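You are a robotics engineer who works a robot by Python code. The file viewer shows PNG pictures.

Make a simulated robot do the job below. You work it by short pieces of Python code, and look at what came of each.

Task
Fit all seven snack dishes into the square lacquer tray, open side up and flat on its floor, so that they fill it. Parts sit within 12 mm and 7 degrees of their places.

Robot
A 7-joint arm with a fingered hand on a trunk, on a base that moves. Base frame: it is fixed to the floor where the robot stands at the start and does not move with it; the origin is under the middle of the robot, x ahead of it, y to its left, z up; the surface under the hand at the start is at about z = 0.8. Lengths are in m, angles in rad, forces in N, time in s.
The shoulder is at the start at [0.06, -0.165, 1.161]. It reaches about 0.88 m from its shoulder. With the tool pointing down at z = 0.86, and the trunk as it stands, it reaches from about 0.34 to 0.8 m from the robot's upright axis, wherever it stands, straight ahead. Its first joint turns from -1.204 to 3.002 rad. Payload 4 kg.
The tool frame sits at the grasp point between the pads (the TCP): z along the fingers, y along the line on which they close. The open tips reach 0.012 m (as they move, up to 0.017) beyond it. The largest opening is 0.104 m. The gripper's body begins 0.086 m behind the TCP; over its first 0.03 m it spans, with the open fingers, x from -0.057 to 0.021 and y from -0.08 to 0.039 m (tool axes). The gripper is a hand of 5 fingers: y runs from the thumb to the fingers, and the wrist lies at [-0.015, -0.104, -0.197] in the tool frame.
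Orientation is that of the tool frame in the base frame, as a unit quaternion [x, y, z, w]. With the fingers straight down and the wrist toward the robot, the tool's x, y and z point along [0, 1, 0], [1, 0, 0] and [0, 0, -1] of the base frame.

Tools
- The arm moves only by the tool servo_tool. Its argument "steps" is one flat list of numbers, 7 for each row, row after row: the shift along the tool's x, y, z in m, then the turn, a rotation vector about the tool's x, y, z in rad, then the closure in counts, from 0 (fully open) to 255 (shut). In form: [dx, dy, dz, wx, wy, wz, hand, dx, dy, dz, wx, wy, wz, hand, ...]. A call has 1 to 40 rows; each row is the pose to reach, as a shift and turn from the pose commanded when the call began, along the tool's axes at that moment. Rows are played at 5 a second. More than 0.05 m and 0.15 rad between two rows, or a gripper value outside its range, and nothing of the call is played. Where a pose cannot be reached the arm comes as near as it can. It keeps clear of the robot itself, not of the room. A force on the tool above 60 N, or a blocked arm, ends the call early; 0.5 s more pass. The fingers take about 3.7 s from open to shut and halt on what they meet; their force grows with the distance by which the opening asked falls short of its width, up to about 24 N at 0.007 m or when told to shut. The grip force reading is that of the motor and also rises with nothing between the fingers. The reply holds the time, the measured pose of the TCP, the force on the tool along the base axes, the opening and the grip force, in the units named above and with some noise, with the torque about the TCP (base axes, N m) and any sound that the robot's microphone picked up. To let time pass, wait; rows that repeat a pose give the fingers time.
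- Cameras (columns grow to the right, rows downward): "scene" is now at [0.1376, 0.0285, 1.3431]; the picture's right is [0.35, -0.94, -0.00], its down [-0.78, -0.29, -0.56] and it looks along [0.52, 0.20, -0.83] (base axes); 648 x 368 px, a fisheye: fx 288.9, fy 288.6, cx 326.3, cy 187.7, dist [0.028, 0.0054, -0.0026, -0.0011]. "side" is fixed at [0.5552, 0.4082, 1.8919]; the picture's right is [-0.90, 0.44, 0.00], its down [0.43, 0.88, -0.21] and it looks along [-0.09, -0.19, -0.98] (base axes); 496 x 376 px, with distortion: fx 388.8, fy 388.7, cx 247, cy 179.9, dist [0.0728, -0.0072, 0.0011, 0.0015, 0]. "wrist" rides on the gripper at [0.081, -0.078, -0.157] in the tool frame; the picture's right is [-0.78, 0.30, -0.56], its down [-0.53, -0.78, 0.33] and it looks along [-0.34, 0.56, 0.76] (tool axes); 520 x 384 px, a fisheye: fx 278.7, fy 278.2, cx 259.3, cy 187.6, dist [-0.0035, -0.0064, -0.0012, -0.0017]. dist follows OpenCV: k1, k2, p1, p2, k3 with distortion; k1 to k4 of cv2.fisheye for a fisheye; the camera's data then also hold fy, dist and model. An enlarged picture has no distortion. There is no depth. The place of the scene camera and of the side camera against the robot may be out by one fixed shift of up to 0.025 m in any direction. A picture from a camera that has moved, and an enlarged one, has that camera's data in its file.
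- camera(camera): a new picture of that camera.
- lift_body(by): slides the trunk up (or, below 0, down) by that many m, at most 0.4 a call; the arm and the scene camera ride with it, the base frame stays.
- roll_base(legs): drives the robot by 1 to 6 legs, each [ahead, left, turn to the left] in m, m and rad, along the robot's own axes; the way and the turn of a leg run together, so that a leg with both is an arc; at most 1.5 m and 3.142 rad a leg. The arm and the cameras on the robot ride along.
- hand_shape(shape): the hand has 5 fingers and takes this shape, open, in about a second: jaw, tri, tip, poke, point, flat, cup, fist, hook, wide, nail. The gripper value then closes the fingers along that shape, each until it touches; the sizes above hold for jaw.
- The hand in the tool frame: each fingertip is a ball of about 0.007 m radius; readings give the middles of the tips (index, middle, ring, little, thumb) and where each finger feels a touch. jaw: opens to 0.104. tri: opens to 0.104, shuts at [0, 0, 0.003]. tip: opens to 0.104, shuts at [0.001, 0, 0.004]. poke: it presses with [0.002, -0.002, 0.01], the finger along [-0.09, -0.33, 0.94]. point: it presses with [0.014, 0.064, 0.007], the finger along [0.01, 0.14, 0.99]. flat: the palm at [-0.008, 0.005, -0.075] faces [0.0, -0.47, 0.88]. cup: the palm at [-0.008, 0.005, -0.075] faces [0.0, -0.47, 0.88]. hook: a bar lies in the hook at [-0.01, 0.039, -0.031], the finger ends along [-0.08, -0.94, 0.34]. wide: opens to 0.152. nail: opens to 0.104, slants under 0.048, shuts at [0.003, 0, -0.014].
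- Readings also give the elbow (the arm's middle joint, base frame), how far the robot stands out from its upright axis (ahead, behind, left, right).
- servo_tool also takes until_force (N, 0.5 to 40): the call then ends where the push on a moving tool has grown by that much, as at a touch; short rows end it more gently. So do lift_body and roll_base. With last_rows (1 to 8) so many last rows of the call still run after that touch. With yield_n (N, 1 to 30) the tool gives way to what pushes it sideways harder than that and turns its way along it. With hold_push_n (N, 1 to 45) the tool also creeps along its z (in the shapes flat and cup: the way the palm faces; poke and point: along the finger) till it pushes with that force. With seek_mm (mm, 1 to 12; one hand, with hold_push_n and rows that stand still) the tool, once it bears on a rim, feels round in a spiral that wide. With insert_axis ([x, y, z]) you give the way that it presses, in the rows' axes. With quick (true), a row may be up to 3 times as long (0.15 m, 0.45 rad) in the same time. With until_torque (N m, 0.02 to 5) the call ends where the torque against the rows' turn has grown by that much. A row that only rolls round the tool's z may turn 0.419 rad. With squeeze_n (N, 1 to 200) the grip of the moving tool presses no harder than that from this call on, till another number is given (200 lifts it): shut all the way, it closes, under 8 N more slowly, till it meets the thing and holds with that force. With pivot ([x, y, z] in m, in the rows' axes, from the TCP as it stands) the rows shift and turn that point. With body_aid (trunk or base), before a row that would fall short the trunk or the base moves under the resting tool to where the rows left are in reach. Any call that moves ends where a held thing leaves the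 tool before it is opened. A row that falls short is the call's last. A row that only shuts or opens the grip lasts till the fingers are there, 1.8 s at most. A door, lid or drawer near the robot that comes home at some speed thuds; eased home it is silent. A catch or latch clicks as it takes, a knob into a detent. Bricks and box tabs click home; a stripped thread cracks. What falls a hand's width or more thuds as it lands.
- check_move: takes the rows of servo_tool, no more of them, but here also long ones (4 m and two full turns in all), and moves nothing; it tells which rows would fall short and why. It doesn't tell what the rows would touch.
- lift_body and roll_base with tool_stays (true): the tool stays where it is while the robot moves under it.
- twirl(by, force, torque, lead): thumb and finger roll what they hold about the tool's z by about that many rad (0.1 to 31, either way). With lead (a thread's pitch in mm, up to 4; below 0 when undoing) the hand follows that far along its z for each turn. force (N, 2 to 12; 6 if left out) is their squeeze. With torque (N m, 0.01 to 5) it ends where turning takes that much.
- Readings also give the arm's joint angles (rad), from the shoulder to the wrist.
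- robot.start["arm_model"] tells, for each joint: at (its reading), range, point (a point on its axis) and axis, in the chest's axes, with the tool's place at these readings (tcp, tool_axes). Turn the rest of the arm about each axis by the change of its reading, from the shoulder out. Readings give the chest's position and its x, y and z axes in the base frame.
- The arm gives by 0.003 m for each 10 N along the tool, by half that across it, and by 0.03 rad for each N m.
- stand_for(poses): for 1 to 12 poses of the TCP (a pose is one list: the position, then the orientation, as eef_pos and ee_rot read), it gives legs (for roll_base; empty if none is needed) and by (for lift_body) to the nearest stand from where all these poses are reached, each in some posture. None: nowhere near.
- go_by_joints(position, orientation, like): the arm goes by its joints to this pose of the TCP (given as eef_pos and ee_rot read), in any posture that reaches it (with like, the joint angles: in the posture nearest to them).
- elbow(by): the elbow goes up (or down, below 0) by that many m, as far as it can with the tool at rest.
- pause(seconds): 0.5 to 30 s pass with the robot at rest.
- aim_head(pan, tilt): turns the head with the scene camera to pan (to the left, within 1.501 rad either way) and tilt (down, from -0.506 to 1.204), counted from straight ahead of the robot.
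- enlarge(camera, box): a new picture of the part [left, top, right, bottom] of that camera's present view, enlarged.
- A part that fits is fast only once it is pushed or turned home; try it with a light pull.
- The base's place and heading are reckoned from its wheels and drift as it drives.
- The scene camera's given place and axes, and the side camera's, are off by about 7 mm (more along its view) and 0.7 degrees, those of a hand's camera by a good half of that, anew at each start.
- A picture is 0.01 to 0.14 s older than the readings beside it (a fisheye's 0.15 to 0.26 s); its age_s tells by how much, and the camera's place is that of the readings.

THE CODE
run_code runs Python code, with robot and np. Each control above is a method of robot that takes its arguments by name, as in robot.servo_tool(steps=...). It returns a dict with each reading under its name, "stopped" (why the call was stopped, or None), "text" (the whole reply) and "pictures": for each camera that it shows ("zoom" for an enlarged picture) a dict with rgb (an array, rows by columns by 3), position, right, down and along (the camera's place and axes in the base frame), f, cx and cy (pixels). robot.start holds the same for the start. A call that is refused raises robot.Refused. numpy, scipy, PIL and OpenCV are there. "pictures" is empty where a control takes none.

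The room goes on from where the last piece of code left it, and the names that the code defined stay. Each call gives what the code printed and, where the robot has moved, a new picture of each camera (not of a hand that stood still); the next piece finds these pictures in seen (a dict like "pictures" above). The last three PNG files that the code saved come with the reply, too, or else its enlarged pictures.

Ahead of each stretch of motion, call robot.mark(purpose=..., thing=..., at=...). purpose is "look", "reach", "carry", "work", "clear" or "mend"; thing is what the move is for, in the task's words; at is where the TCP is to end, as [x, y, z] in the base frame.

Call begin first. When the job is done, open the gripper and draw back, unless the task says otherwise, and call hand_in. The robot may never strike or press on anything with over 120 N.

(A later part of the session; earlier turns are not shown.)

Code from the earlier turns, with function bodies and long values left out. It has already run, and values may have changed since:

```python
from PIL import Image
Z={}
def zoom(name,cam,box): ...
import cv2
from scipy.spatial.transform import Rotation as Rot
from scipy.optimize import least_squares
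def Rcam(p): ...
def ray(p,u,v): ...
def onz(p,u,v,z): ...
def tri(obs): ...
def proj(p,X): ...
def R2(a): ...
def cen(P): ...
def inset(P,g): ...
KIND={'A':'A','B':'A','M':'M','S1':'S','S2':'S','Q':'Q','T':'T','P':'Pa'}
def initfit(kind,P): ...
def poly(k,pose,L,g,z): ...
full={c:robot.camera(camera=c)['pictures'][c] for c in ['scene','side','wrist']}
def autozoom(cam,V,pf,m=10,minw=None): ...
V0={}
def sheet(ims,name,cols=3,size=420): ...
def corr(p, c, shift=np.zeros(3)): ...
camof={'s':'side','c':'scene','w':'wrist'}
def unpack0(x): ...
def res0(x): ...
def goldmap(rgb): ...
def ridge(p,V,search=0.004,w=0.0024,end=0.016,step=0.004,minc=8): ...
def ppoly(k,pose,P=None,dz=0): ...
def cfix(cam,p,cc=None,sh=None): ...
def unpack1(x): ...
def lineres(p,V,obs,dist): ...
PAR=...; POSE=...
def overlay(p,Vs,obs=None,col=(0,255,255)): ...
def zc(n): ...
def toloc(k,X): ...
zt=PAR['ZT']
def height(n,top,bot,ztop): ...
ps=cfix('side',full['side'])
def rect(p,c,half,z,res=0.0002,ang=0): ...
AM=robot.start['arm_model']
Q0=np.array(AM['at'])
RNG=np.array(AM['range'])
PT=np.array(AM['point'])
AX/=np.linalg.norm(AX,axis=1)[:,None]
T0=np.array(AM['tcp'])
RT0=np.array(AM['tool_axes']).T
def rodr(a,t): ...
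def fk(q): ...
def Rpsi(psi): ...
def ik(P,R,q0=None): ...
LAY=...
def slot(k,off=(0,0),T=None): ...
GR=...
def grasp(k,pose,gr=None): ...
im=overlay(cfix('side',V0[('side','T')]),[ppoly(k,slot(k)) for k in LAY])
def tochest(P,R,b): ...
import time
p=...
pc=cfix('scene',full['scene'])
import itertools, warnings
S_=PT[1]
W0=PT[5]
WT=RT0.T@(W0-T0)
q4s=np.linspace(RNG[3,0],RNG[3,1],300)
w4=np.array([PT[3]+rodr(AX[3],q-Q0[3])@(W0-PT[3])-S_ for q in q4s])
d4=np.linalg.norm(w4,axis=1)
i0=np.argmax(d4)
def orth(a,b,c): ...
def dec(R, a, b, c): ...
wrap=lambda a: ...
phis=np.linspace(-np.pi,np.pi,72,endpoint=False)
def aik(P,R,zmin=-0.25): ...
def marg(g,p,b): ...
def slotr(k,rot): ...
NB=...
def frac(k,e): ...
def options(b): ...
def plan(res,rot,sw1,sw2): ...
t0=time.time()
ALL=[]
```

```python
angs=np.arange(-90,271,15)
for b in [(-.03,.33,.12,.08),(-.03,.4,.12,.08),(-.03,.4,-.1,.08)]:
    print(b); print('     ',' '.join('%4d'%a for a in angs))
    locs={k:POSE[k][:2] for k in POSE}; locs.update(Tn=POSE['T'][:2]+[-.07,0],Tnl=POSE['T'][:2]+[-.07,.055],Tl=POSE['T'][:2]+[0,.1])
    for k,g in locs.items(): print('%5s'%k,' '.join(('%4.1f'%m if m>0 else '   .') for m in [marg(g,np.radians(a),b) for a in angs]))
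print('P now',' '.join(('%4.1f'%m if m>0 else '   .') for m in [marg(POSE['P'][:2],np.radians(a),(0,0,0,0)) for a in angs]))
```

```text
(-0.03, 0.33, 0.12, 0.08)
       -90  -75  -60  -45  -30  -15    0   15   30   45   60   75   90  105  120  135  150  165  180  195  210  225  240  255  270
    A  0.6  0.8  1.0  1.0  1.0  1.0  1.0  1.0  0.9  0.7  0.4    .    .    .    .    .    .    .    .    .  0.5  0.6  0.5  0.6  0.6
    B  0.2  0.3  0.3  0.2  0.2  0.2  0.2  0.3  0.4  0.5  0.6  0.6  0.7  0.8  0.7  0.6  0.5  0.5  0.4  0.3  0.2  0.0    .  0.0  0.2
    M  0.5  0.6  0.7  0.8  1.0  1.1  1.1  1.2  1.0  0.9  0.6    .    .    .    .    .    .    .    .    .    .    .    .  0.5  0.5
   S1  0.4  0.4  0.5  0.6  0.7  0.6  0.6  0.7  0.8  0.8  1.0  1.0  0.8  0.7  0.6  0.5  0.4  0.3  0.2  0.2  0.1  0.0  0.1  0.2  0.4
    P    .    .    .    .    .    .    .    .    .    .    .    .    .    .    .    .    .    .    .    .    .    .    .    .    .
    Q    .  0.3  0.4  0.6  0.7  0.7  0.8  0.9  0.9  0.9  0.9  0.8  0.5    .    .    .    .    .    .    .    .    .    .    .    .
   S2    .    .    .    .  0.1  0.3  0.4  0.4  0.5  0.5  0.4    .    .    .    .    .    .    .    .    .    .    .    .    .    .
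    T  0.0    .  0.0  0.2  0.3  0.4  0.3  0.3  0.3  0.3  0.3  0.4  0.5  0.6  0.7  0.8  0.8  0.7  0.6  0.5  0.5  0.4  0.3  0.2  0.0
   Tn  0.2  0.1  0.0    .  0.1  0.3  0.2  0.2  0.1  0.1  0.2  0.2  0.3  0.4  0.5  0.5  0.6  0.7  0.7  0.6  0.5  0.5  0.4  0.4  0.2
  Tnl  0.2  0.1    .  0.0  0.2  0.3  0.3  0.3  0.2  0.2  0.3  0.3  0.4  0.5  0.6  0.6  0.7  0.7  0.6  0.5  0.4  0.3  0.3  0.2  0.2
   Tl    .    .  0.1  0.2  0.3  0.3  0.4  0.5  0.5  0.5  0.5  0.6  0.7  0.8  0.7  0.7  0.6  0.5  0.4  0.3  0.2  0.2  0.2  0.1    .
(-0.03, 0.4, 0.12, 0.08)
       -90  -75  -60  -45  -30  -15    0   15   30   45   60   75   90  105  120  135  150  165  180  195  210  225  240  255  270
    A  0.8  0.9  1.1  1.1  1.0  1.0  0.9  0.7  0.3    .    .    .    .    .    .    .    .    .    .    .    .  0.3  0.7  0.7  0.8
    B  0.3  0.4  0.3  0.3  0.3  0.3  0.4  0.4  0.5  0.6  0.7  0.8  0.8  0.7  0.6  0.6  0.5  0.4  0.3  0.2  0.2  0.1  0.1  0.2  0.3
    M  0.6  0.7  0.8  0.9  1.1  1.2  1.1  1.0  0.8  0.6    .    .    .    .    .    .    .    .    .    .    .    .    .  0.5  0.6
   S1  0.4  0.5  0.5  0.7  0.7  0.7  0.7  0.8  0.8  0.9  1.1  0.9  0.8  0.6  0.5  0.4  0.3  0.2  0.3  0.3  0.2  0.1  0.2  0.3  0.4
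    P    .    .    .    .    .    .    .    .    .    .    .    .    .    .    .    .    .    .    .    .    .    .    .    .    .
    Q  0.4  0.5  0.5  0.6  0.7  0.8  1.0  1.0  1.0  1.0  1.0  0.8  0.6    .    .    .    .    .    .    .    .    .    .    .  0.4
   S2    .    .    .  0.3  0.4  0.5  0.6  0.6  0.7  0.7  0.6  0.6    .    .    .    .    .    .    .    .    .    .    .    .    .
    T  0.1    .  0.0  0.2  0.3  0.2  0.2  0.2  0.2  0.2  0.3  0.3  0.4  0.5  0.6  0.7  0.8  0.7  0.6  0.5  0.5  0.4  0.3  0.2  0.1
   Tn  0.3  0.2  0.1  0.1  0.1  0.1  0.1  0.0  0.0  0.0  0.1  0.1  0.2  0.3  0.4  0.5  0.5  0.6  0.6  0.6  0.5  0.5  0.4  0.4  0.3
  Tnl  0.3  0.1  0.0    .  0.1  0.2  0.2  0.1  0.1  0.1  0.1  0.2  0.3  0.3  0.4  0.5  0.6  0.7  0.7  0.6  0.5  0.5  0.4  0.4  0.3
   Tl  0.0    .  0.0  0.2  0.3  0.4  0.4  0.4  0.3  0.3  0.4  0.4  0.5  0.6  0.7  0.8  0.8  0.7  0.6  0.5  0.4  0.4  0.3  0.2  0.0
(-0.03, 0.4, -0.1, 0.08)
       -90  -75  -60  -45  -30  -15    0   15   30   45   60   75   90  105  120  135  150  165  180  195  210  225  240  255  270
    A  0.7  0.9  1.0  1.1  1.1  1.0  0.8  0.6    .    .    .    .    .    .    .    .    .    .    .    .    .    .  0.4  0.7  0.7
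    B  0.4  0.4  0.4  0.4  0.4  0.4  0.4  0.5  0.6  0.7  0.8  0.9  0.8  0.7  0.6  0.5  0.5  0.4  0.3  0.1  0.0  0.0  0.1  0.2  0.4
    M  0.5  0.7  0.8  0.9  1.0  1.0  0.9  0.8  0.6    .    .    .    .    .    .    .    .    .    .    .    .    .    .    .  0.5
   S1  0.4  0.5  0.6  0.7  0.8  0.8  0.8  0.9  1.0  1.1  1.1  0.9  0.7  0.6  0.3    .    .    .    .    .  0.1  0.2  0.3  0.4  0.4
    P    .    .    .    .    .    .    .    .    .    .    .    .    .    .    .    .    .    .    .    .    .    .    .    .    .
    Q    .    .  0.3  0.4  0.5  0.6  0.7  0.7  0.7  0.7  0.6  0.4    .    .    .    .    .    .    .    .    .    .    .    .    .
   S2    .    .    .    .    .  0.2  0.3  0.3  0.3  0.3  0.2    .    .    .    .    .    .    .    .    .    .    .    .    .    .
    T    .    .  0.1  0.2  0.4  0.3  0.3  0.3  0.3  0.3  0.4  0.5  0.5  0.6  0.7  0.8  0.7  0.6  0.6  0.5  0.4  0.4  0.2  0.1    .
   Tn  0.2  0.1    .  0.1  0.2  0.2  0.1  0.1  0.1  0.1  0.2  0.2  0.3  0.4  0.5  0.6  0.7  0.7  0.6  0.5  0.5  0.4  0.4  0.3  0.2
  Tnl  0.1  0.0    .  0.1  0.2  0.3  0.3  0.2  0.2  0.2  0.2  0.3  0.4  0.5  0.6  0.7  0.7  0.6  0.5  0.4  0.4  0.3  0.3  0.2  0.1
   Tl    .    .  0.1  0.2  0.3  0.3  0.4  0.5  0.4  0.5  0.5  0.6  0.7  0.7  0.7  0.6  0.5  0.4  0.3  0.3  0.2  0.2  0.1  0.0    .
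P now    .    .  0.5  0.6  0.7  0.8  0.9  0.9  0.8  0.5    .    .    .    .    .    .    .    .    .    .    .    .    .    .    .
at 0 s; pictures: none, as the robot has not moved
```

```python
wd=lambda a:int(round(np.degrees(wrap(a-1.2)+1.2)))
def options(b):
    res={}
    def mm(g,p,b): return marg(g,p,b) if -62<=wd(p)<=170 else -1
    pm={(k,e,ti):mm(*grasp(k,POSE[k],(e,frac(k,e),ti)),b if k!='P' else (0,0,0,0)) for k in LAY for e in NB[k] for ti in (True,False)}
    for rot in range(4):
        for sl in LAY:
            for e in NB[sl]:
                for ti in (True,False):
                    g2,p2=grasp(sl,slotr(sl,rot),(e,frac(sl,e),ti)); m2=mm(g2,p2,b)
                    for k in LAY:
                        if KIND[k]!=KIND[sl]: continue
                        for e1 in ({'Q':range(4),'P':[e,(e+2)%4]}.get(k,[e])):
                            p1=grasp(k,POSE[k],(e1,.5,ti))[1]
                            res.setdefault((rot,sl,k),[]).append((min(m2,pm[(k,e1,ti)]),e,e1,ti,wd(p1),wd(p2)))
    return res
def plan(res,rot,sw1,sw2):
    asg={k:k for k in LAY}
    if sw1: asg['A'],asg['B']='B','A'
    if sw2: asg['S1'],asg['S2']='S2','S1'
    best={frozenset():(0,[])}
    for n in range(7):
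        new={}
        for st,(c,seq) in best.items():
            for sl in (LAY if n else ['P']):
                if sl in st: continue
                for o in res[(rot,sl,asg[sl])]:
                    nb=NB[sl][o[1]]
                    if any(x in st for x in nb): continue
                    cc=c+(nb==['W'])*(1 if sl=='S2' else 2)+abs(o[4]-o[5])/250+(not o[3])*.3+20*max(0,0.4-o[0])**2+10*(o[0]<0.05)
                    s2_=st|{sl}
                    if s2_ not in new or cc<new[s2_][0]: new[s2_]=(cc,seq+[(asg[sl],sl,round(float(o[0]),2))+o[1:]])
        best=new
    return list(best.values())[0]
ALL=[]
for bx in (-.06,-.02):
  for by in (.26,.32,.38,.44):
    for bt in (0.12,.35):
        for h in (0,.07,.14):
            b=(bx,by,bt,h); res=options(b)
            for rot in range(4):
                for sw in itertools.product((0,1),(0,1)): ALL.append((*plan(res,rot,*sw),b,rot))
ALL.sort(key=lambda a:a[0])
for rot in range(4):
    for a in [a for a in ALL if a[3]==rot][:4]: print(round(a[0],2),a[2:],a[1])
```

```text
54.59 ((-0.02, 0.32, 0.35, 0.14), 0) [('P', 'P', 0.52, 3, 1, True, -14, 142), ('M', 'M', -1.0, 1, 1, True, 211, 97), ('A', 'A', 0.38, 1, 1, True, 44, 52), ('B', 'B', 0.71, 1, 1, True, 130, 142), ('S1', 'S1', 0.28, 2, 2, True, 145, 52), ('Q', 'Q', 0.51, 3, 3, True, 73, 52), ('S2', 'S2', 0.42, 0, 0, True, -25, 97)]
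54.93 ((-0.06, 0.32, 0.35, 0.07), 0) [('P', 'P', 0.5, 3, 1, True, -14, 142), ('A', 'A', 0.36, 1, 1, True, 44, 52), ('B', 'B', 0.72, 1, 1, True, 130, 142), ('M', 'M', -1.0, 1, 1, True, 211, 97), ('S1', 'S1', 0.23, 2, 2, True, 145, 52), ('Q', 'Q', 0.48, 3, 3, True, 73, 52), ('S2', 'S2', 0.43, 0, 0, True, -25, 97)]
55.14 ((-0.02, 0.26, 0.35, 0.07), 0) [('P', 'P', 0.52, 3, 1, True, -14, 142), ('M', 'M', -1.0, 1, 1, True, 211, 97), ('A', 'A', 0.32, 1, 1, True, 44, 52), ('B', 'B', 0.52, 1, 1, True, 130, 142), ('S1', 'S1', 0.26, 2, 2, True, 145, 52), ('Q', 'Q', 0.53, 3, 3, True, 73, 52), ('S2', 'S2', 0.28, 0, 0, True, -25, 97)]
55.19 ((-0.06, 0.26, 0.35, 0.14), 0) [('P', 'P', 0.37, 2, 2, True, 31, 7), ('M', 'M', -1.0, 1, 1, True, 211, 97), ('A', 'A', 0.56, 1, 1, True, 44, 52), ('S1', 'S1', 0.47, 2, 2, True, 145, 52), ('Q', 'Q', 0.33, 2, 2, True, -17, -38), ('S2', 'S2', 0.51, 2, 2, False, 20, 142), ('B', 'B', 0.41, 0, 0, True, -5, 7)]
8.43 ((-0.06, 0.26, 0.35, 0.14), 1) [('P', 'P', 0.66, 1, 1, True, -14, 52), ('A', 'A', 0.72, 1, 1, True, 44, 142), ('S2', 'S1', 0.21, 2, 2, False, 20, -38), ('M', 'M', 0.17, 1, 1, False, 31, 7), ('Q', 'Q', 0.47, 2, 2, True, -17, 52), ('S1', 'S2', 0.47, 2, 2, True, 145, 52), ('B', 'B', 0.41, 0, 0, True, -5, 97)]
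8.73 ((-0.06, 0.26, 0.35, 0.14), 1) [('P', 'P', 0.66, 1, 1, True, -14, 52), ('S2', 'S1', 0.21, 2, 2, False, 20, -38), ('S1', 'S2', 0.47, 2, 2, True, 145, 52), ('Q', 'Q', 0.47, 2, 2, True, -17, 52), ('A', 'B', 0.72, 2, 2, False, -46, 142), ('B', 'A', 0.41, 0, 0, True, -5, 7), ('M', 'M', 0.17, 1, 1, False, 31, 7)]
9.06 ((-0.06, 0.26, 0.12, 0.07), 1) [('P', 'P', 0.68, 1, 1, True, -14, 52), ('A', 'A', 0.47, 1, 1, True, 44, 142), ('S2', 'S1', 0.22, 2, 2, False, 20, -38), ('Q', 'Q', 0.37, 2, 2, True, -17, 52), ('S1', 'S2', 0.45, 2, 2, True, 145, 52), ('B', 'B', 0.36, 0, 0, True, -5, 97), ('M', 'M', 0.1, 1, 1, False, 31, 7)]
9.21 ((-0.06, 0.32, 0.12, 0.14), 1) [('P', 'P', 0.71, 1, 1, True, -14, 52), ('S2', 'S1', 0.27, 2, 2, False, 20, -38), ('Q', 'Q', 0.43, 2, 2, True, -17, 52), ('S1', 'S2', 0.22, 2, 2, True, 145, 52), ('A', 'B', 0.57, 2, 2, False, -46, 142), ('B', 'A', 0.53, 0, 0, True, -5, 7), ('M', 'M', 0.15, 1, 1, False, 31, 7)]
5.55 ((-0.06, 0.26, 0.35, 0.14), 2) [('P', 'P', 0.47, 3, 1, True, -14, -38), ('B', 'A', 0.3, 1, 1, False, -50, 52), ('A', 'B', 0.16, 1, 1, True, 44, -38), ('S2', 'S1', 0.51, 2, 2, False, 20, 52), ('S1', 'S2', 0.3, 1, 1, True, 55, 52), ('Q', 'Q', 0.32, 0, 2, True, -17, -38), ('M', 'M', 0.72, 2, 2, True, -59, 7)]
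5.95 ((-0.06, 0.26, 0.12, 0.07), 2) [('P', 'P', 0.42, 3, 1, True, -14, -38), ('B', 'A', 0.27, 1, 1, False, -50, 52), ('A', 'B', 0.21, 1, 1, True, 44, -38), ('S2', 'S1', 0.22, 2, 2, False, 20, 52), ('S1', 'S2', 0.27, 1, 1, True, 55, 52), ('Q', 'Q', 0.37, 0, 2, True, -17, -38), ('M', 'M', 0.72, 2, 2, True, -59, 7)]
6.04 ((-0.06, 0.32, 0.12, 0.07), 2) [('P', 'P', 0.46, 3, 1, True, -14, -38), ('S2', 'S1', 0.44, 2, 2, False, 20, 52), ('B', 'A', 0.23, 1, 1, False, -50, 52), ('A', 'B', 0.2, 1, 1, True, 44, -38), ('S1', 'S2', 0.21, 1, 1, True, 55, 52), ('Q', 'Q', 0.39, 0, 2, True, -17, -38), ('M', 'M', 0.64, 2, 2, True, -59, 7)]
6.07 ((-0.02, 0.26, 0.35, 0.14), 2) [('P', 'P', 0.37, 3, 1, True, -14, -38), ('S1', 'S2', 0.5, 2, 2, True, 145, 142), ('M', 'M', 0.6, 2, 2, True, -59, 7), ('S2', 'S1', 0.43, 2, 2, False, 20, 52), ('Q', 'Q', 0.68, 2, 3, True, 73, 142), ('A', 'B', 0.35, 2, 2, True, 134, 52), ('B', 'A', 0.3, 0, 0, True, -5, 97)]
5.57 ((-0.02, 0.32, 0.12, 0.14), 3) [('P', 'P', 0.63, 3, 1, True, -14, 52), ('B', 'A', 0.27, 1, 1, False, -50, 142), ('A', 'B', 0.49, 1, 1, True, 44, 52), ('S2', 'S1', 0.46, 2, 2, False, 20, 142), ('S1', 'S2', 0.77, 1, 1, True, 55, 142), ('Q', 'Q', 0.42, 0, 3, True, 73, 52), ('M', 'M', 0.62, 2, 2, True, -59, 97)]
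5.57 ((-0.06, 0.32, 0.12, 0), 3) [('P', 'P', 0.54, 3, 1, True, -14, 52), ('A', 'A', 0.2, 1, 1, True, 44, -38), ('B', 'B', 0.4, 1, 1, True, 130, 52), ('S2', 'S1', 0.52, 2, 2, False, 20, 142), ('S1', 'S2', 0.63, 1, 1, True, 55, 142), ('Q', 'Q', 0.57, 0, 3, True, 73, 52), ('M', 'M', 0.67, 2, 2, True, -59, 97)]
5.59 ((-0.06, 0.26, 0.35, 0.14), 3) [('P', 'P', 0.71, 3, 1, True, -14, 52), ('B', 'A', 0.3, 1, 1, False, -50, 142), ('A', 'B', 0.56, 1, 1, True, 44, 52), ('S2', 'S1', 0.51, 2, 2, False, 20, 142), ('S1', 'S2', 0.79, 1, 1, True, 55, 142), ('Q', 'Q', 0.63, 0, 2, True, -17, 52), ('M', 'M', 0.69, 2, 2, True, -59, 97)]
5.64 ((-0.06, 0.32, 0.12, 0), 3) [('P', 'P', 0.54, 3, 1, True, -14, 52), ('B', 'A', 0.2, 1, 1, True, 130, -38), ('A', 'B', 0.4, 1, 1, True, 44, 52), ('S2', 'S1', 0.52, 2, 2, False, 20, 142), ('S1', 'S2', 0.63, 1, 1, True, 55, 142), ('Q', 'Q', 0.57, 0, 3, True, 73, 52), ('M', 'M', 0.67, 2, 2, True, -59, 97)]
at 0 s; pictures: none, as the robot has not moved
```

```python
def options(b,hs):
    res={}
    def mm(g,p): return max(marg(g,p,b+(h,)) for h in hs) if -62<=wd(p)<=190 else -1
    pm={(k,e,ti):mm(*grasp(k,POSE[k],(e,frac(k,e),ti))) for k in LAY for e in NB[k] for ti in (True,False)}
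    for rot in range(4):
        for sl in LAY:
            for e in NB[sl]:
                for ti in (True,False):
                    g2,p2=grasp(sl,slotr(sl,rot),(e,frac(sl,e),ti)); m2=mm(g2,p2)
                    for k in LAY:
                        if KIND[k]!=KIND[sl]: continue
                        for e1 in ({'Q':range(4),'P':[e,(e+2)%4]}.get(k,[e])):
                            p1=grasp(k,POSE[k],(e1,.5,ti))[1]
                            res.setdefault((rot,sl,k),[]).append((pm[(k,e1,ti)],PM0[(k,e1,ti)],m2,e,e1,ti,wd(p1),wd(p2)))
    return res
PM0={}
for k in LAY:
    for e in NB[k]:
        for ti in (True,False):
            g,p=grasp(k,POSE[k],(e,frac(k,e),ti)); PM0[(k,e,ti)]=marg(g,p,(0,0,0,0)) if -62<=wd(p)<=190 else -1
def plan(res,rot,sw1,sw2):
    asg={k:k for k in LAY}
    if sw1: asg['A'],asg['B']='B','A'
    if sw2: asg['S1'],asg['S2']='S2','S1'
    best={frozenset():(0,[])}
    for n in range(7):
        new={}
        for st,(c,seq) in best.items():
            for sl in LAY:
                if sl in st: continue
                for o in res[(rot,sl,asg[sl])]:
                    nb=NB[sl][o[3]]
                    if any(x in st for x in nb): continue
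                    m1=max(o[:2]) if n==0 else o[0]; m=min(m1,o[2])
                    cc=c+(nb==['W'])*{'S2':1,'M':1.6,'P':1.4}.get(sl,2.2)+abs(o[6]-o[7])/300+(not o[5])*.3+20*max(0,0.45-m)**2+10*(m<0.05)
                    s2_=st|{sl}
                    if s2_ not in new or cc<new[s2_][0]: new[s2_]=(cc,seq+[(asg[sl],sl,round(float(m1),2),round(float(o[2]),2))+o[3:]])
        best=new
    return list(best.values())[0]
for hs in [(0.05,),(0.12,),(0,.1,.2)]:
    ALL=[]
    for b in itertools.product((-.04,0,.04),(.2,.25,.3),(.15,.35)):
        res=options(b,hs)
        for rot in range(4):
            for sw in itertools.product((0,1),(0,1)): ALL.append((*plan(res,rot,*sw),b,rot))
    ALL.sort(key=lambda a:a[0]); print(hs)
    for rot in range(4):
        for a in [a for a in ALL if a[3]==rot][:1]: print(round(a[0],2),a[2:],a[1])
```

```text
(0.05,)
6.71 ((0.04, 0.2, 0.35), 0) [('B', 'B', 0.74, 0.71, 1, 1, True, 130, 142), ('A', 'A', 0.44, 0.46, 2, 2, True, 134, 142), ('S1', 'S1', 0.69, 0.28, 2, 2, True, 145, 52), ('P', 'P', 0.9, 0.51, 3, 1, True, -14, 142), ('M', 'M', 0.5, 0.39, 2, 2, True, -59, 187), ('Q', 'Q', 0.9, 0.57, 3, 3, True, 73, 52), ('S2', 'S2', 0.2, 0.63, 0, 0, True, -25, 97)]
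10.87 ((0, 0.2, 0.15), 1) [('M', 'M', 0.93, 0.17, 0, 0, True, 76, 52), ('S2', 'S1', 0.23, 0.16, 2, 2, False, 20, -38), ('Q', 'Q', 0.5, 0.45, 2, 3, True, 73, 52), ('P', 'P', 0.18, 0.52, 1, 1, True, -14, 52), ('A', 'A', 0.98, 0.43, 1, 1, True, 44, 142), ('S1', 'S2', 0.61, 0.4, 2, 2, True, 145, 52), ('B', 'B', 0.13, 0.42, 0, 0, True, -5, 97)]
5.34 ((-0.04, 0.3, 0.15), 2) [('S1', 'S2', 0.5, 0.46, 2, 2, True, 145, 142), ('A', 'B', 0.27, 0.27, 2, 2, True, 134, 52), ('B', 'A', 0.33, 0.68, 2, 2, False, 40, 142), ('P', 'P', 0.54, 0.69, 3, 3, False, -14, 142), ('S2', 'S1', 0.51, 0.37, 2, 2, False, 20, 52), ('Q', 'Q', 0.65, 0.35, 0, 2, True, -17, -38), ('M', 'M', 0.72, 0.56, 2, 2, True, -59, 7)]
4.31 ((0, 0.2, 0.35), 3) [('A', 'A', 0.6, 0.36, 2, 2, True, 134, 52), ('P', 'P', 0.57, 0.64, 3, 1, True, -14, 52), ('B', 'B', 0.4, 0.35, 1, 1, True, 130, 52), ('S2', 'S1', 0.54, 0.77, 2, 2, False, 20, 142), ('S1', 'S2', 0.63, 0.82, 1, 1, True, 55, 142), ('Q', 'Q', 0.83, 0.63, 0, 3, True, 73, 52), ('M', 'M', 0.54, 0.63, 2, 2, True, -59, 97)]
(0.12,)
5.85 ((0.04, 0.25, 0.35), 0) [('B', 'B', 0.74, 0.8, 1, 1, True, 130, 142), ('A', 'A', 0.44, 0.47, 2, 2, True, 134, 142), ('P', 'P', 0.37, 0.49, 3, 1, True, -14, 142), ('M', 'M', 0.66, 0.52, 2, 2, True, -59, 187), ('S1', 'S1', 0.74, 0.27, 2, 2, True, 145, 52), ('Q', 'Q', 0.96, 0.53, 3, 3, True, 73, 52), ('S2', 'S2', 0.33, 0.74, 0, 0, True, -25, 97)]
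8.67 ((-0.04, 0.25, 0.15), 1) [('S1', 'S2', 0.55, 0.52, 2, 2, True, 145, 52), ('B', 'B', 0.36, 0.46, 2, 2, False, 40, 142), ('A', 'A', 0.65, 0.6, 2, 2, False, -46, 52), ('S2', 'S1', 0.21, 0.22, 2, 2, False, 20, -38), ('Q', 'Q', 0.66, 0.27, 0, 1, False, 73, 52), ('P', 'P', 0.41, 0.34, 3, 3, False, -14, 52), ('M', 'M', 1.14, 0.17, 1, 1, False, 31, 7)]
4.92 ((-0.04, 0.25, 0.35), 2) [('S1', 'S2', 0.61, 0.53, 2, 2, True, 145, 142), ('S2', 'S1', 0.56, 0.46, 2, 2, False, 20, 52), ('M', 'M', 0.63, 0.86, 0, 0, True, 76, 142), ('Q', 'Q', 0.55, 0.77, 2, 3, True, 73, 142), ('A', 'B', 0.37, 0.41, 2, 2, True, 134, 52), ('P', 'P', 0.66, 0.33, 1, 3, False, -14, -38), ('B', 'A', 0.3, 0.76, 0, 0, True, -5, 97)]
4.04 ((0.04, 0.2, 0.35), 3) [('A', 'A', 0.6, 0.43, 2, 2, True, 134, 52), ('S2', 'S1', 0.51, 0.73, 2, 2, False, 20, 142), ('B', 'B', 0.39, 0.38, 1, 1, True, 130, 52), ('P', 'P', 0.67, 0.61, 3, 1, True, -14, 52), ('S1', 'S2', 0.6, 0.86, 1, 1, True, 55, 142), ('Q', 'Q', 0.83, 0.65, 0, 3, True, 73, 52), ('M', 'M', 0.59, 0.59, 2, 2, True, -59, 97)]
(0, 0.1, 0.2)
4.23 ((0, 0.2, 0.35), 0) [('S2', 'S2', 0.57, 0.56, 2, 2, False, 20, 142), ('B', 'B', 0.38, 0.67, 2, 2, False, 40, 52), ('A', 'A', 0.49, 0.85, 2, 2, True, 134, 142), ('P', 'P', 0.58, 0.47, 2, 2, True, 31, 7), ('S1', 'S1', 0.74, 0.64, 2, 2, True, 145, 52), ('Q', 'Q', 0.87, 0.63, 0, 3, True, 73, 142), ('M', 'M', 0.75, 0.43, 2, 2, True, -59, 187)]
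3.76 ((0, 0.25, 0.35), 1) [('M', 'M', 0.9, 0.34, 0, 0, True, 76, 52), ('P', 'P', 0.45, 0.64, 1, 1, True, -14, 52), ('A', 'A', 0.85, 0.86, 1, 1, True, 44, 142), ('B', 'B', 0.34, 0.55, 1, 1, False, -50, 52), ('S1', 'S1', 0.73, 0.86, 2, 2, True, 145, 142), ('Q', 'Q', 1.0, 0.76, 3, 3, True, 73, 142), ('S2', 'S2', 0.4, 0.61, 0, 0, True, -25, 187)]
2.9 ((0.04, 0.25, 0.35), 2) [('S1', 'S2', 0.78, 0.51, 2, 2, True, 145, 142), ('A', 'B', 0.43, 0.49, 2, 2, True, 134, 52), ('B', 'A', 0.38, 0.81, 2, 2, False, 40, 142), ('M', 'M', 0.94, 0.95, 0, 0, True, 76, 142), ('Q', 'Q', 1.05, 0.47, 1, 3, True, 73, 52), ('S2', 'S1', 0.46, 0.53, 0, 0, True, -25, 7), ('P', 'P', 0.72, 0.61, 0, 2, True, 31, 7)]
3.64 ((0.04, 0.25, 0.35), 3) [('A', 'A', 0.6, 0.49, 2, 2, True, 134, 52), ('B', 'B', 0.6, 0.48, 1, 1, True, 130, 52), ('S2', 'S1', 0.46, 0.7, 0, 0, True, -25, 97), ('P', 'P', 0.83, 0.71, 3, 1, True, -14, 52), ('S1', 'S2', 0.79, 0.89, 1, 1, True, 55, 142), ('Q', 'Q', 1.05, 0.71, 0, 3, True, 73, 52), ('M', 'M', 0.77, 0.75, 2, 2, True, -59, 97)]
at 0 s; pictures: none, as the robot has not moved
```

```python
ROT=3
# piece: (slot, slot edge, piece edge, fraction, thumb inside)
SEQ={'A':('A',2,2,.36,True),'B':('B',1,1,.64,True),'S2':('S1',0,0,.5,True),'P':('P',3,1,.5,True),'S1':('S2',1,1,.58,True),'Q':('Q',0,3,.5,True),'M':('M',2,2,.38,True)}
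def gp(k):
    sl,e,e1,f,ti=SEQ[k]; return grasp(k,POSE[k],(e1,f,ti)),grasp(sl,slotr(sl,ROT),(e,f,ti))
for k in SEQ: a,b=gp(k); print(k,a[0],wd(a[1]),b[0],wd(b[1]))
out=[]
for b in itertools.product((-.03,0,.03),(.18,.22,.26,.3),(.12,.25,.38),(.04,.08,.12,.16)):
    ms=[marg(*g,b) for k in SEQ for g in gp(k)]; out.append((min(ms[1:]),b,np.round(ms,2)))
out.sort(key=lambda a:-a[0])
for o in out[:14]: print(round(o[0],2),o[1],o[2])
print({k:robot.start[k] for k in ['eef_pos','ee_rot','fingertips']})
r=robot.camera(camera='wrist'); print(r.keys())
```

```text
A [ 0.4477 -0.1544] 134 [0.3042 0.4453] 52
B [0.3619 0.1204] 130 [0.3996 0.3702] 52
S2 [0.6571 0.4973] -25 [0.3464 0.467 ] 97
P [ 0.774  -0.1907] -14 [0.3695 0.5021] 52
S1 [0.5581 0.1612] 55 [0.4431 0.3829] 142
Q [0.6453 0.3969] 73 [0.4378 0.4482] 52
M [ 0.6507 -0.0054] -59 [0.4139 0.5355] 97
0.27 (0.03, 0.22, 0.38, 0.08) [0.42 0.29 0.34 0.27 0.28 0.53 0.68 0.55 0.56 0.89 0.95 0.53 0.58 0.71]
0.26 (0, 0.22, 0.38, 0.04) [0.34 0.27 0.37 0.28 0.26 0.54 0.53 0.55 0.61 0.81 0.94 0.55 0.56 0.73]
0.24 (0.03, 0.26, 0.25, 0.08) [0.4  0.24 0.41 0.26 0.25 0.5  0.25 0.5  0.63 0.86 0.87 0.51 0.63 0.67]
0.2 (0.03, 0.22, 0.38, 0.04) [0.41 0.23 0.28 0.2  0.34 0.47 0.8  0.49 0.51 0.85 0.99 0.48 0.53 0.73]
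0.18 (0.03, 0.26, 0.38, 0.08) [0.4  0.18 0.36 0.19 0.46 0.43 0.44 0.43 0.58 0.83 1.05 0.44 0.63 0.77]
0.18 (0.03, 0.26, 0.25, 0.04) [0.37 0.18 0.35 0.19 0.3  0.45 0.51 0.44 0.58 0.82 0.91 0.45 0.58 0.69]
0.16 (0.03, 0.22, 0.38, 0.12) [0.45 0.37 0.41 0.34 0.16 0.6  0.49 0.62 0.63 0.92 0.9  0.6  0.63 0.68]
0.12 (0.03, 0.26, 0.38, 0.04) [0.39 0.12 0.3  0.13 0.5  0.37 0.62 0.37 0.52 0.77 1.09 0.38 0.58 0.72]
0.1 (0.03, 0.22, 0.25, 0.04) [0.37 0.29 0.33 0.27 0.1  0.55 0.71 0.57 0.57 0.83 0.8  0.55 0.52 0.57]
0.09 (0.03, 0.18, 0.38, 0.04) [0.42 0.35 0.27 0.29 0.09 0.58 0.93 0.61 0.5  0.87 0.89 0.59 0.48 0.61]
0.07 (0.03, 0.26, 0.12, 0.04) [0.38 0.24 0.41 0.26 0.07 0.52 0.29 0.51 0.65 0.77 0.72 0.53 0.58 0.54]
0.01 (0.03, 0.3, 0.38, 0.04) [0.37 0.01 0.34 0.06 0.58 0.28 0.26 0.26 0.55 0.71 1.04 0.29 0.6  0.61]
-1 (-0.03, 0.18, 0.12, 0.04) [ 0.44  0.49  0.6   0.6  -1.    0.5  -1.    0.37  0.89  0.45 -1.    0.53  0.6   0.25]
-1 (-0.03, 0.18, 0.12, 0.08) [ 0.49  0.51  0.66  0.65 -1.    0.49 -1.    0.36  0.94  0.41 -1.    0.51  0.64  0.22]
{'eef_pos': [0.5095, -0.1106, 1.0743], 'ee_rot': [0.706, 0.708, 0.0, -0.001], 'fingertips': [[0.0056, 0.0581, 0.0028], [-0.011, 0.059, 0.0037], [-0.0285, 0.0595, -0.0002], [-0.0432, 0.0571, -0.0191], [0.0003, -0.0591, 0.0026]]}
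dict_keys(['stopped', 'text', 'taken', 'pictures'])
at 0 s; pictures: none, as the robot has not moved
```

```python
from scipy.spatial.transform import Slerp
ST=dict(r=robot.start,P=np.array(robot.start['eef_pos']),R=Rot.from_quat(robot.start['ee_rot']).as_matrix(),h=0)
def meas(r=None):
    r=r or ST['r']; return np.array(r['eef_pos']),Rot.from_quat(r['ee_rot']).as_matrix()
def psiof(R): return np.arctan2(R[1,1]-R[0,0],R[0,1]+R[1,0])
def cnt(w): return float(np.clip(255*(1-w/0.104),0,255))
def path(wps,v=0.04,w=0.13,blend=2.0,ramp=3):
    # wps: list of (pos,R,hand); returns poses, corners rounded, eased in and out
    Ps=np.array([ST['P']]+[a[0] for a in wps]); Rs=Rot.from_matrix([ST['R']]+[a[1] for a in wps]); Hs=[ST['h']]+[a[2] for a in wps]
    seg=np.maximum(np.maximum(np.linalg.norm(np.diff(Ps,axis=0),axis=1)/np.array([a[3] if len(a)>3 else v for a in wps]),(Rs[:-1].inv()*Rs[1:]).magnitude()/w),0.05)
    T=np.r_[0,np.cumsum(seg)]; sl=Slerp(T,Rs); n=int(np.ceil(T[-1]+blend)); out=[]
    for i in range(1,n+1):
        t=np.clip(i*(T[-1]+blend)/n-np.linspace(0,blend,15),0,T[-1])
        out.append((np.array([np.interp(t,T,Ps[:,j]).mean() for j in range(3)]),sl(t).mean().as_matrix(),float(np.interp(t,T,Hs).mean())))
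    return out
def rows(ps):
    return [float(x) for P,R,h in ps for x in np.r_[ST['R'].T@(P-ST['P']),Rot.from_matrix(ST['R'].T@R).as_rotvec(),round(h)]]
def show(r):
    P,R=meas(r); print('t',r['time_s'],'stopped:',r['stopped'],'pos',P,'psi %.2f'%np.degrees(psiof(R)),'zaxis',R[:,2],'err',(P-ST['P'])*1000,'F',r['contact_force'],'T',r['wrist_torque'],'w',r['gripper_width'],'g',r['grasp_force'])
    print('  q',r['joint angles'],'elbow',r['elbow'],'chest',r['chest position']); print('  tips',r['fingertips'],{k:v for k,v in r.items() if k not in robot.start})
def run(ps,**kw):
    r=robot.servo_tool(steps=rows(ps),**kw); ST['r']=r; ST['h']=ps[-1][2]
    if r['stopped'] is None and not any(k in kw for k in ('yield_n','hold_push_n')): ST['P'],ST['R']=ps[-1][0].copy(),ps[-1][1].copy()
    else: ST['P'],ST['R']=meas(r)
    show(r); return r
def chk(ps): print(robot.check_move(steps=rows(ps))['text'])
(g,p),(g2,p2)=gp('A')
ps_=path([(np.r_[g,0.89],Rpsi(p),cnt(.026)),(np.r_[g,0.86],Rpsi(p),cnt(.026),.02)]); print(len(ps_)); chk(ps_)
(g3,p3),(g4,p4)=gp('B')
chk([(np.r_[a,z],Rpsi(b),0) for a,b,z in [(g,p,.89),(g,p,.82),(g,p,.9),(g2,p2,.9),(g2,p2,.825),(g2,p2,.88),(g3,p3,.88),(g3,p3,.82),(g3,p3,.89),(g4,p4,.89),(g4,p4,.825)]])
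psd=cfix('side',full['side']); print([onz(psd,*uv,0) for uv in [(36,0),(78,76)]])
```

```text
22
every row is in reach
fingertips at the last pose, as now bent (base frame): [[0.403, -0.116, 0.858], [0.414, -0.103, 0.857], [0.426, -0.092, 0.861], [0.439, -0.083, 0.88], [0.488, -0.196, 0.859]]
would fall short: row 4, 5, 6, 7 (row 4: joint 2 at its end (1 is at the shoulder); short by 0.053 m and 0.122 rad; another posture of the arm reaches the last pose; with body_aid the robot looks for a place from which the rows are in reach)
fingertips at the last pose, as now bent (base frame): [[0.432, 0.42, 0.822], [0.446, 0.411, 0.821], [0.46, 0.4, 0.825], [0.47, 0.389, 0.844], [0.364, 0.325, 0.823]]
[array([ 0.958 , -1.3229,  0.    ]), array([ 0.9207, -0.8246,  0.    ])]
at 0 s; pictures: scene, wrist, side
```

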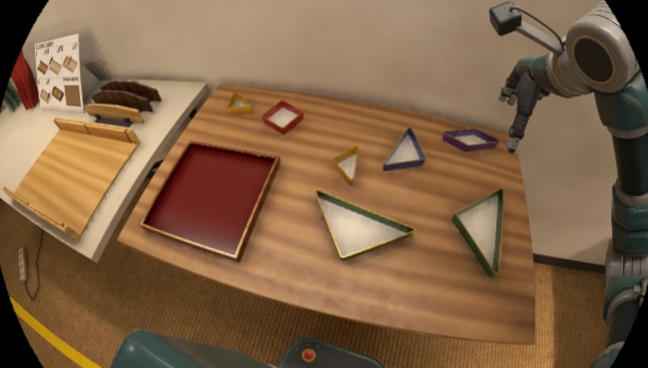

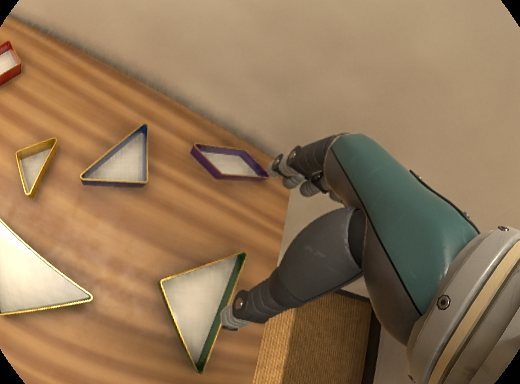

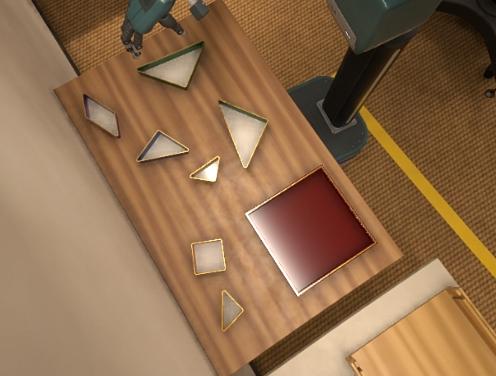

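```python
def virt(P,psi,b):
    Rb=Rot.from_euler('z',b[2]).as_matrix(); return (Rb.T@(P-[b[0],b[1],b[3]]),Rb.T@Rpsi(psi),0)
def test(b,ks):
    prev=None
    for k in SEQ:
        (g,p),(g2,p2)=gp(k)
        L_=[(g,p,.88),(g,p,.82),(g,p,.88),(g2,p2,.88),(g2,p2,.825)]
        if k in ks:
            t=robot.check_move(steps=rows([virt(np.r_[a,z],c,b) for a,c,z in (prev or [])+L_]))['text'].split('\n')[0]
            print('  ',k,t[:170])
        prev=[(g,p,.88),(g2,p2,.88)]
for b in [(0.02,.26,.35,.07),(0,.2,.2,.08),(0,.2,.35,.05)]:
    print(b); test(b,list(SEQ))
```

```text
(0.02, 0.26, 0.35, 0.07)
   A every row is in reach
   B every row is in reach
   S2 every row is in reach
   P every row is in reach
   S1 every row is in reach
   Q every row is in reach
   M every row is in reach
(0, 0.2, 0.2, 0.08)
   A every row is in reach
   B every row is in reach
   S2 would fall short: row 3, 4, 5, 6 (row 3: joint 2 at its end (1 is at the shoulder); short by 0.025 m and 0.122 rad; another posture of the arm reaches the last pose; with
   P would fall short: row 1 (row 1: joint 2 at its end (1 is at the shoulder); short by 0.029 m and 0.035 rad; another posture of the arm reaches the last pose; with body_aid
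   S1 every row is in reach
   Q every row is in reach
   M every row is in reach
(0, 0.2, 0.35, 0.05)
   A every row is in reach
   B every row is in reach
   S2 would fall short: row 4 (row 4: joint 2 at its end (1 is at the shoulder); short by 0.029 m and 0.0 rad; another posture of the arm reaches the last pose; with body_aid t
   P every row is in reach
   S1 every row is in reach
   Q every row is in reach
   M every row is in reach
at 0 s; pictures: scene, wrist, side
```

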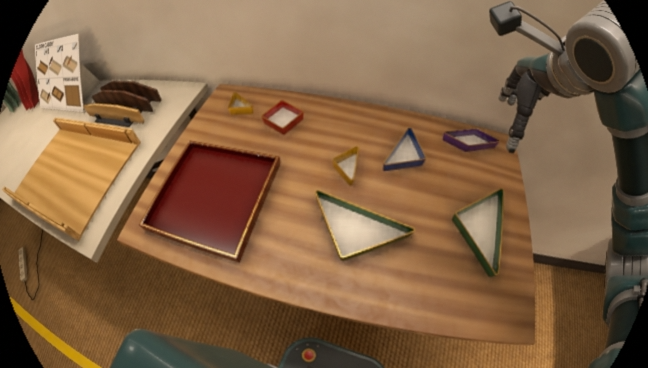

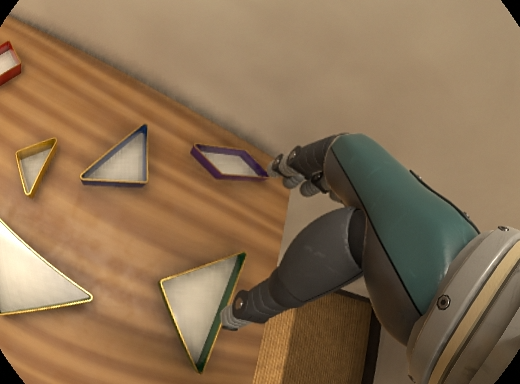

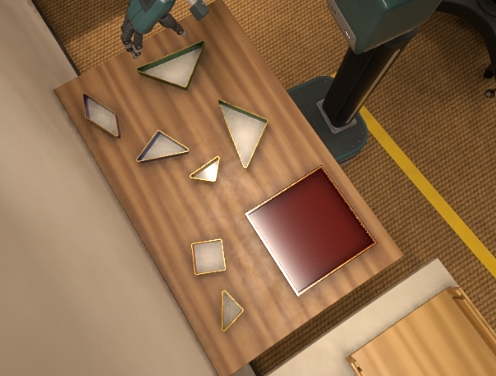

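```python
print(proj(pc,np.array([[.21,.54,0],[.21,.54,.4],[.139,.516,.2],[.3,.5,0]])))
zoom('c_floor','scene',[120,250,400,368])
zoom('s_base','side',[270,0,496,290])
```

```text
[[234.2989 302.3996]
 [201.4682 278.586 ]
 [217.2723 310.0592]
 [249.745  289.1758]]
c_floor 1.73 times; it has an f, cx and cy of its own (648, 648, 3) 500.1 499.3 49.7
s_base 1.31 times; it has an f, cx and cy of its own (375, 496, 3) 508.6 161.2 232.1
at 0 s; pictures: 071_zoom.png, 072_zoom.png
```

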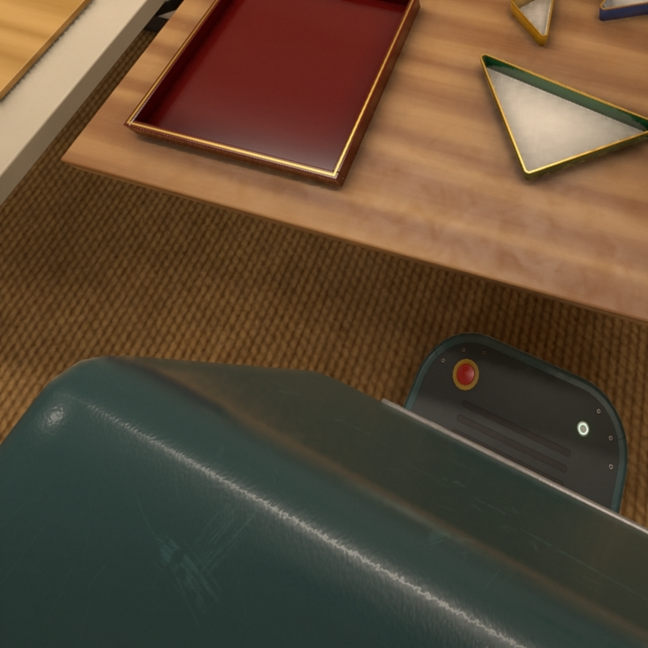

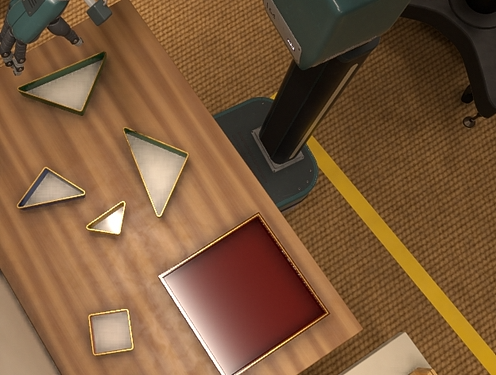

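```python
(g,p),(g2,p2)=gp('A')
robot.mark(purpose='reach',thing='first large green snack dish',at=[*g,0.821])
r=robot.hand_shape(shape='tri'); ST['r']=r; show(r)
r=run(path([(np.r_[g,0.885],Rpsi(p),cnt(.024)),(np.r_[g,0.856],Rpsi(p),cnt(.024),.02)]))
print(r['text'])
```

```text
t 0.9 stopped: None pos [ 0.5097 -0.1103  1.074 ] psi 0.16 zaxis [-0.0014  0.0014 -1.    ] err [ 0.2  0.3 -0.3] F [0.3, -0.3, 0.8] T [0.02, 0.01, 0.0] w 0.1021 g 0.1
  q [1.148, 0.607, -0.658, 2.1, 0.869, -2.016, 0.925] elbow [0.3283, -0.3453, 1.0576] chest [0.0033, -0.0026, 1.1611]
  tips [[0.008, 0.058, 0.003], [-0.0091, 0.0593, 0.004], [-0.0248, -0.0078, -0.0504], [-0.0352, -0.0089, -0.0551], [0.0003, -0.0591, 0.0026]] {}
t 6.4 stopped: None pos [ 0.4494 -0.154   0.8579] psi 134.05 zaxis [-0.0019 -0.0008 -1.    ] err [1.6962 0.3673 1.9   ] F [-0.7, 1.7, 0.2] T [0.01, -0.01, -0.03] w 0.0221 g 0.0
  q [0.923, 0.791, -0.941, 1.625, 1.782, -1.752, -1.573] elbow [0.2641, -0.3949, 1.0167] chest [0.0033, -0.0031, 1.161]
  tips [[0.0091, 0.0189, 0.0039], [-0.0092, 0.0182, 0.004], [-0.0242, -0.0071, -0.0545], [-0.0355, -0.0081, -0.0616], [0.0001, -0.0206, 0.0026]] {"joints allow a turn about the tool's z of": [2.967, -1.745]}
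time_s: 6.4
eef_pos: [0.4494, -0.154, 0.8579]
ee_rot: [-0.375, 0.927, 0.0, -0.001]
contact_force: [-0.7, 1.7, 0.2]
wrist_torque: [0.01, -0.01, -0.03]
gripper_width: 0.0221
grasp_force: 0.0
shape: tri
fingertips: [[0.0091, 0.0189, 0.0039], [-0.0092, 0.0182, 0.004], [-0.0242, -0.0071, -0.0545], [-0.0355, -0.0081, -0.0616], [0.0001, -0.0206, 0.0026]]
joint angles: [0.923, 0.791, -0.941, 1.625, 1.782, -1.752, -1.573]
elbow: [0.2641, -0.3949, 1.0167]
joints allow a turn about the tool's z of: [2.967, -1.745]
trunk travel left (down, up): [-0.656, 0.254]
robot x, y, heading: [0.0021, 0.0005, 0.0]
stands out: [0.595, 0.24, 0.24, 0.478]
chest position: [0.0033, -0.0031, 1.161]
chest axes: [[1.0, 0.0, -0.0025], [0.0, 1.0, 0.0027], [0.0025, -0.0027, 1.0]]
head pan, tilt: [0.36, 0.976]
at 6 s; pictures: scene, wrist, side
```

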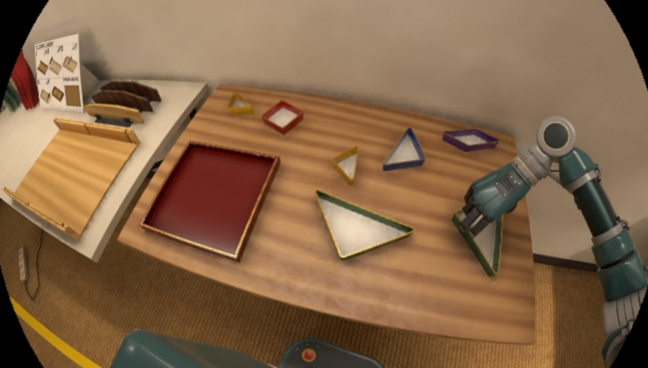

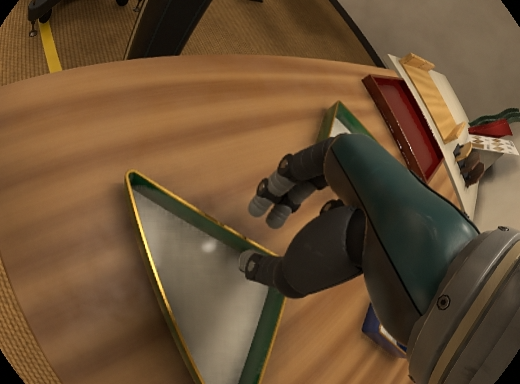

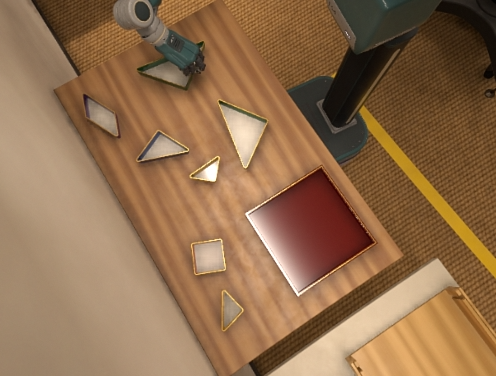

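```python
wf=seen['wrist']
W1=[robot.enlarge(camera='wrist',box=b)['pictures']['zoom'] for b in ([110,160,300,384],[305,90,385,150],[350,65,450,190],[215,165,325,295])]
def tipsov(im,p,r=None):
    r=r or ST['r']; P,R=meas(r)
    for i in (0,1,4):
        X=P+R@np.array(r['fingertips'][i]); d=X-p['position']; d/=np.linalg.norm(d); a=np.cross(d,[0,0,1.]);a/=np.linalg.norm(a);b=np.cross(d,a)
        t=np.linspace(0,6.283,30)[:,None]; cv2.polylines(im,[np.round(proj(p,X+0.0075*(a*np.cos(t)+b*np.sin(t)))*16).astype(np.int32)],True,(0,255,0),1,cv2.LINE_AA,4)
    return im
sheet([tipsov(overlay(cfix('wrist',p),[ppoly(k,POSE[k])]),cfix('wrist',p)) for p,k in zip(W1,'ABTA')],'sheet.png',cols=2,size=620)
```

```text
at 6 s; pictures: sheet.png
```

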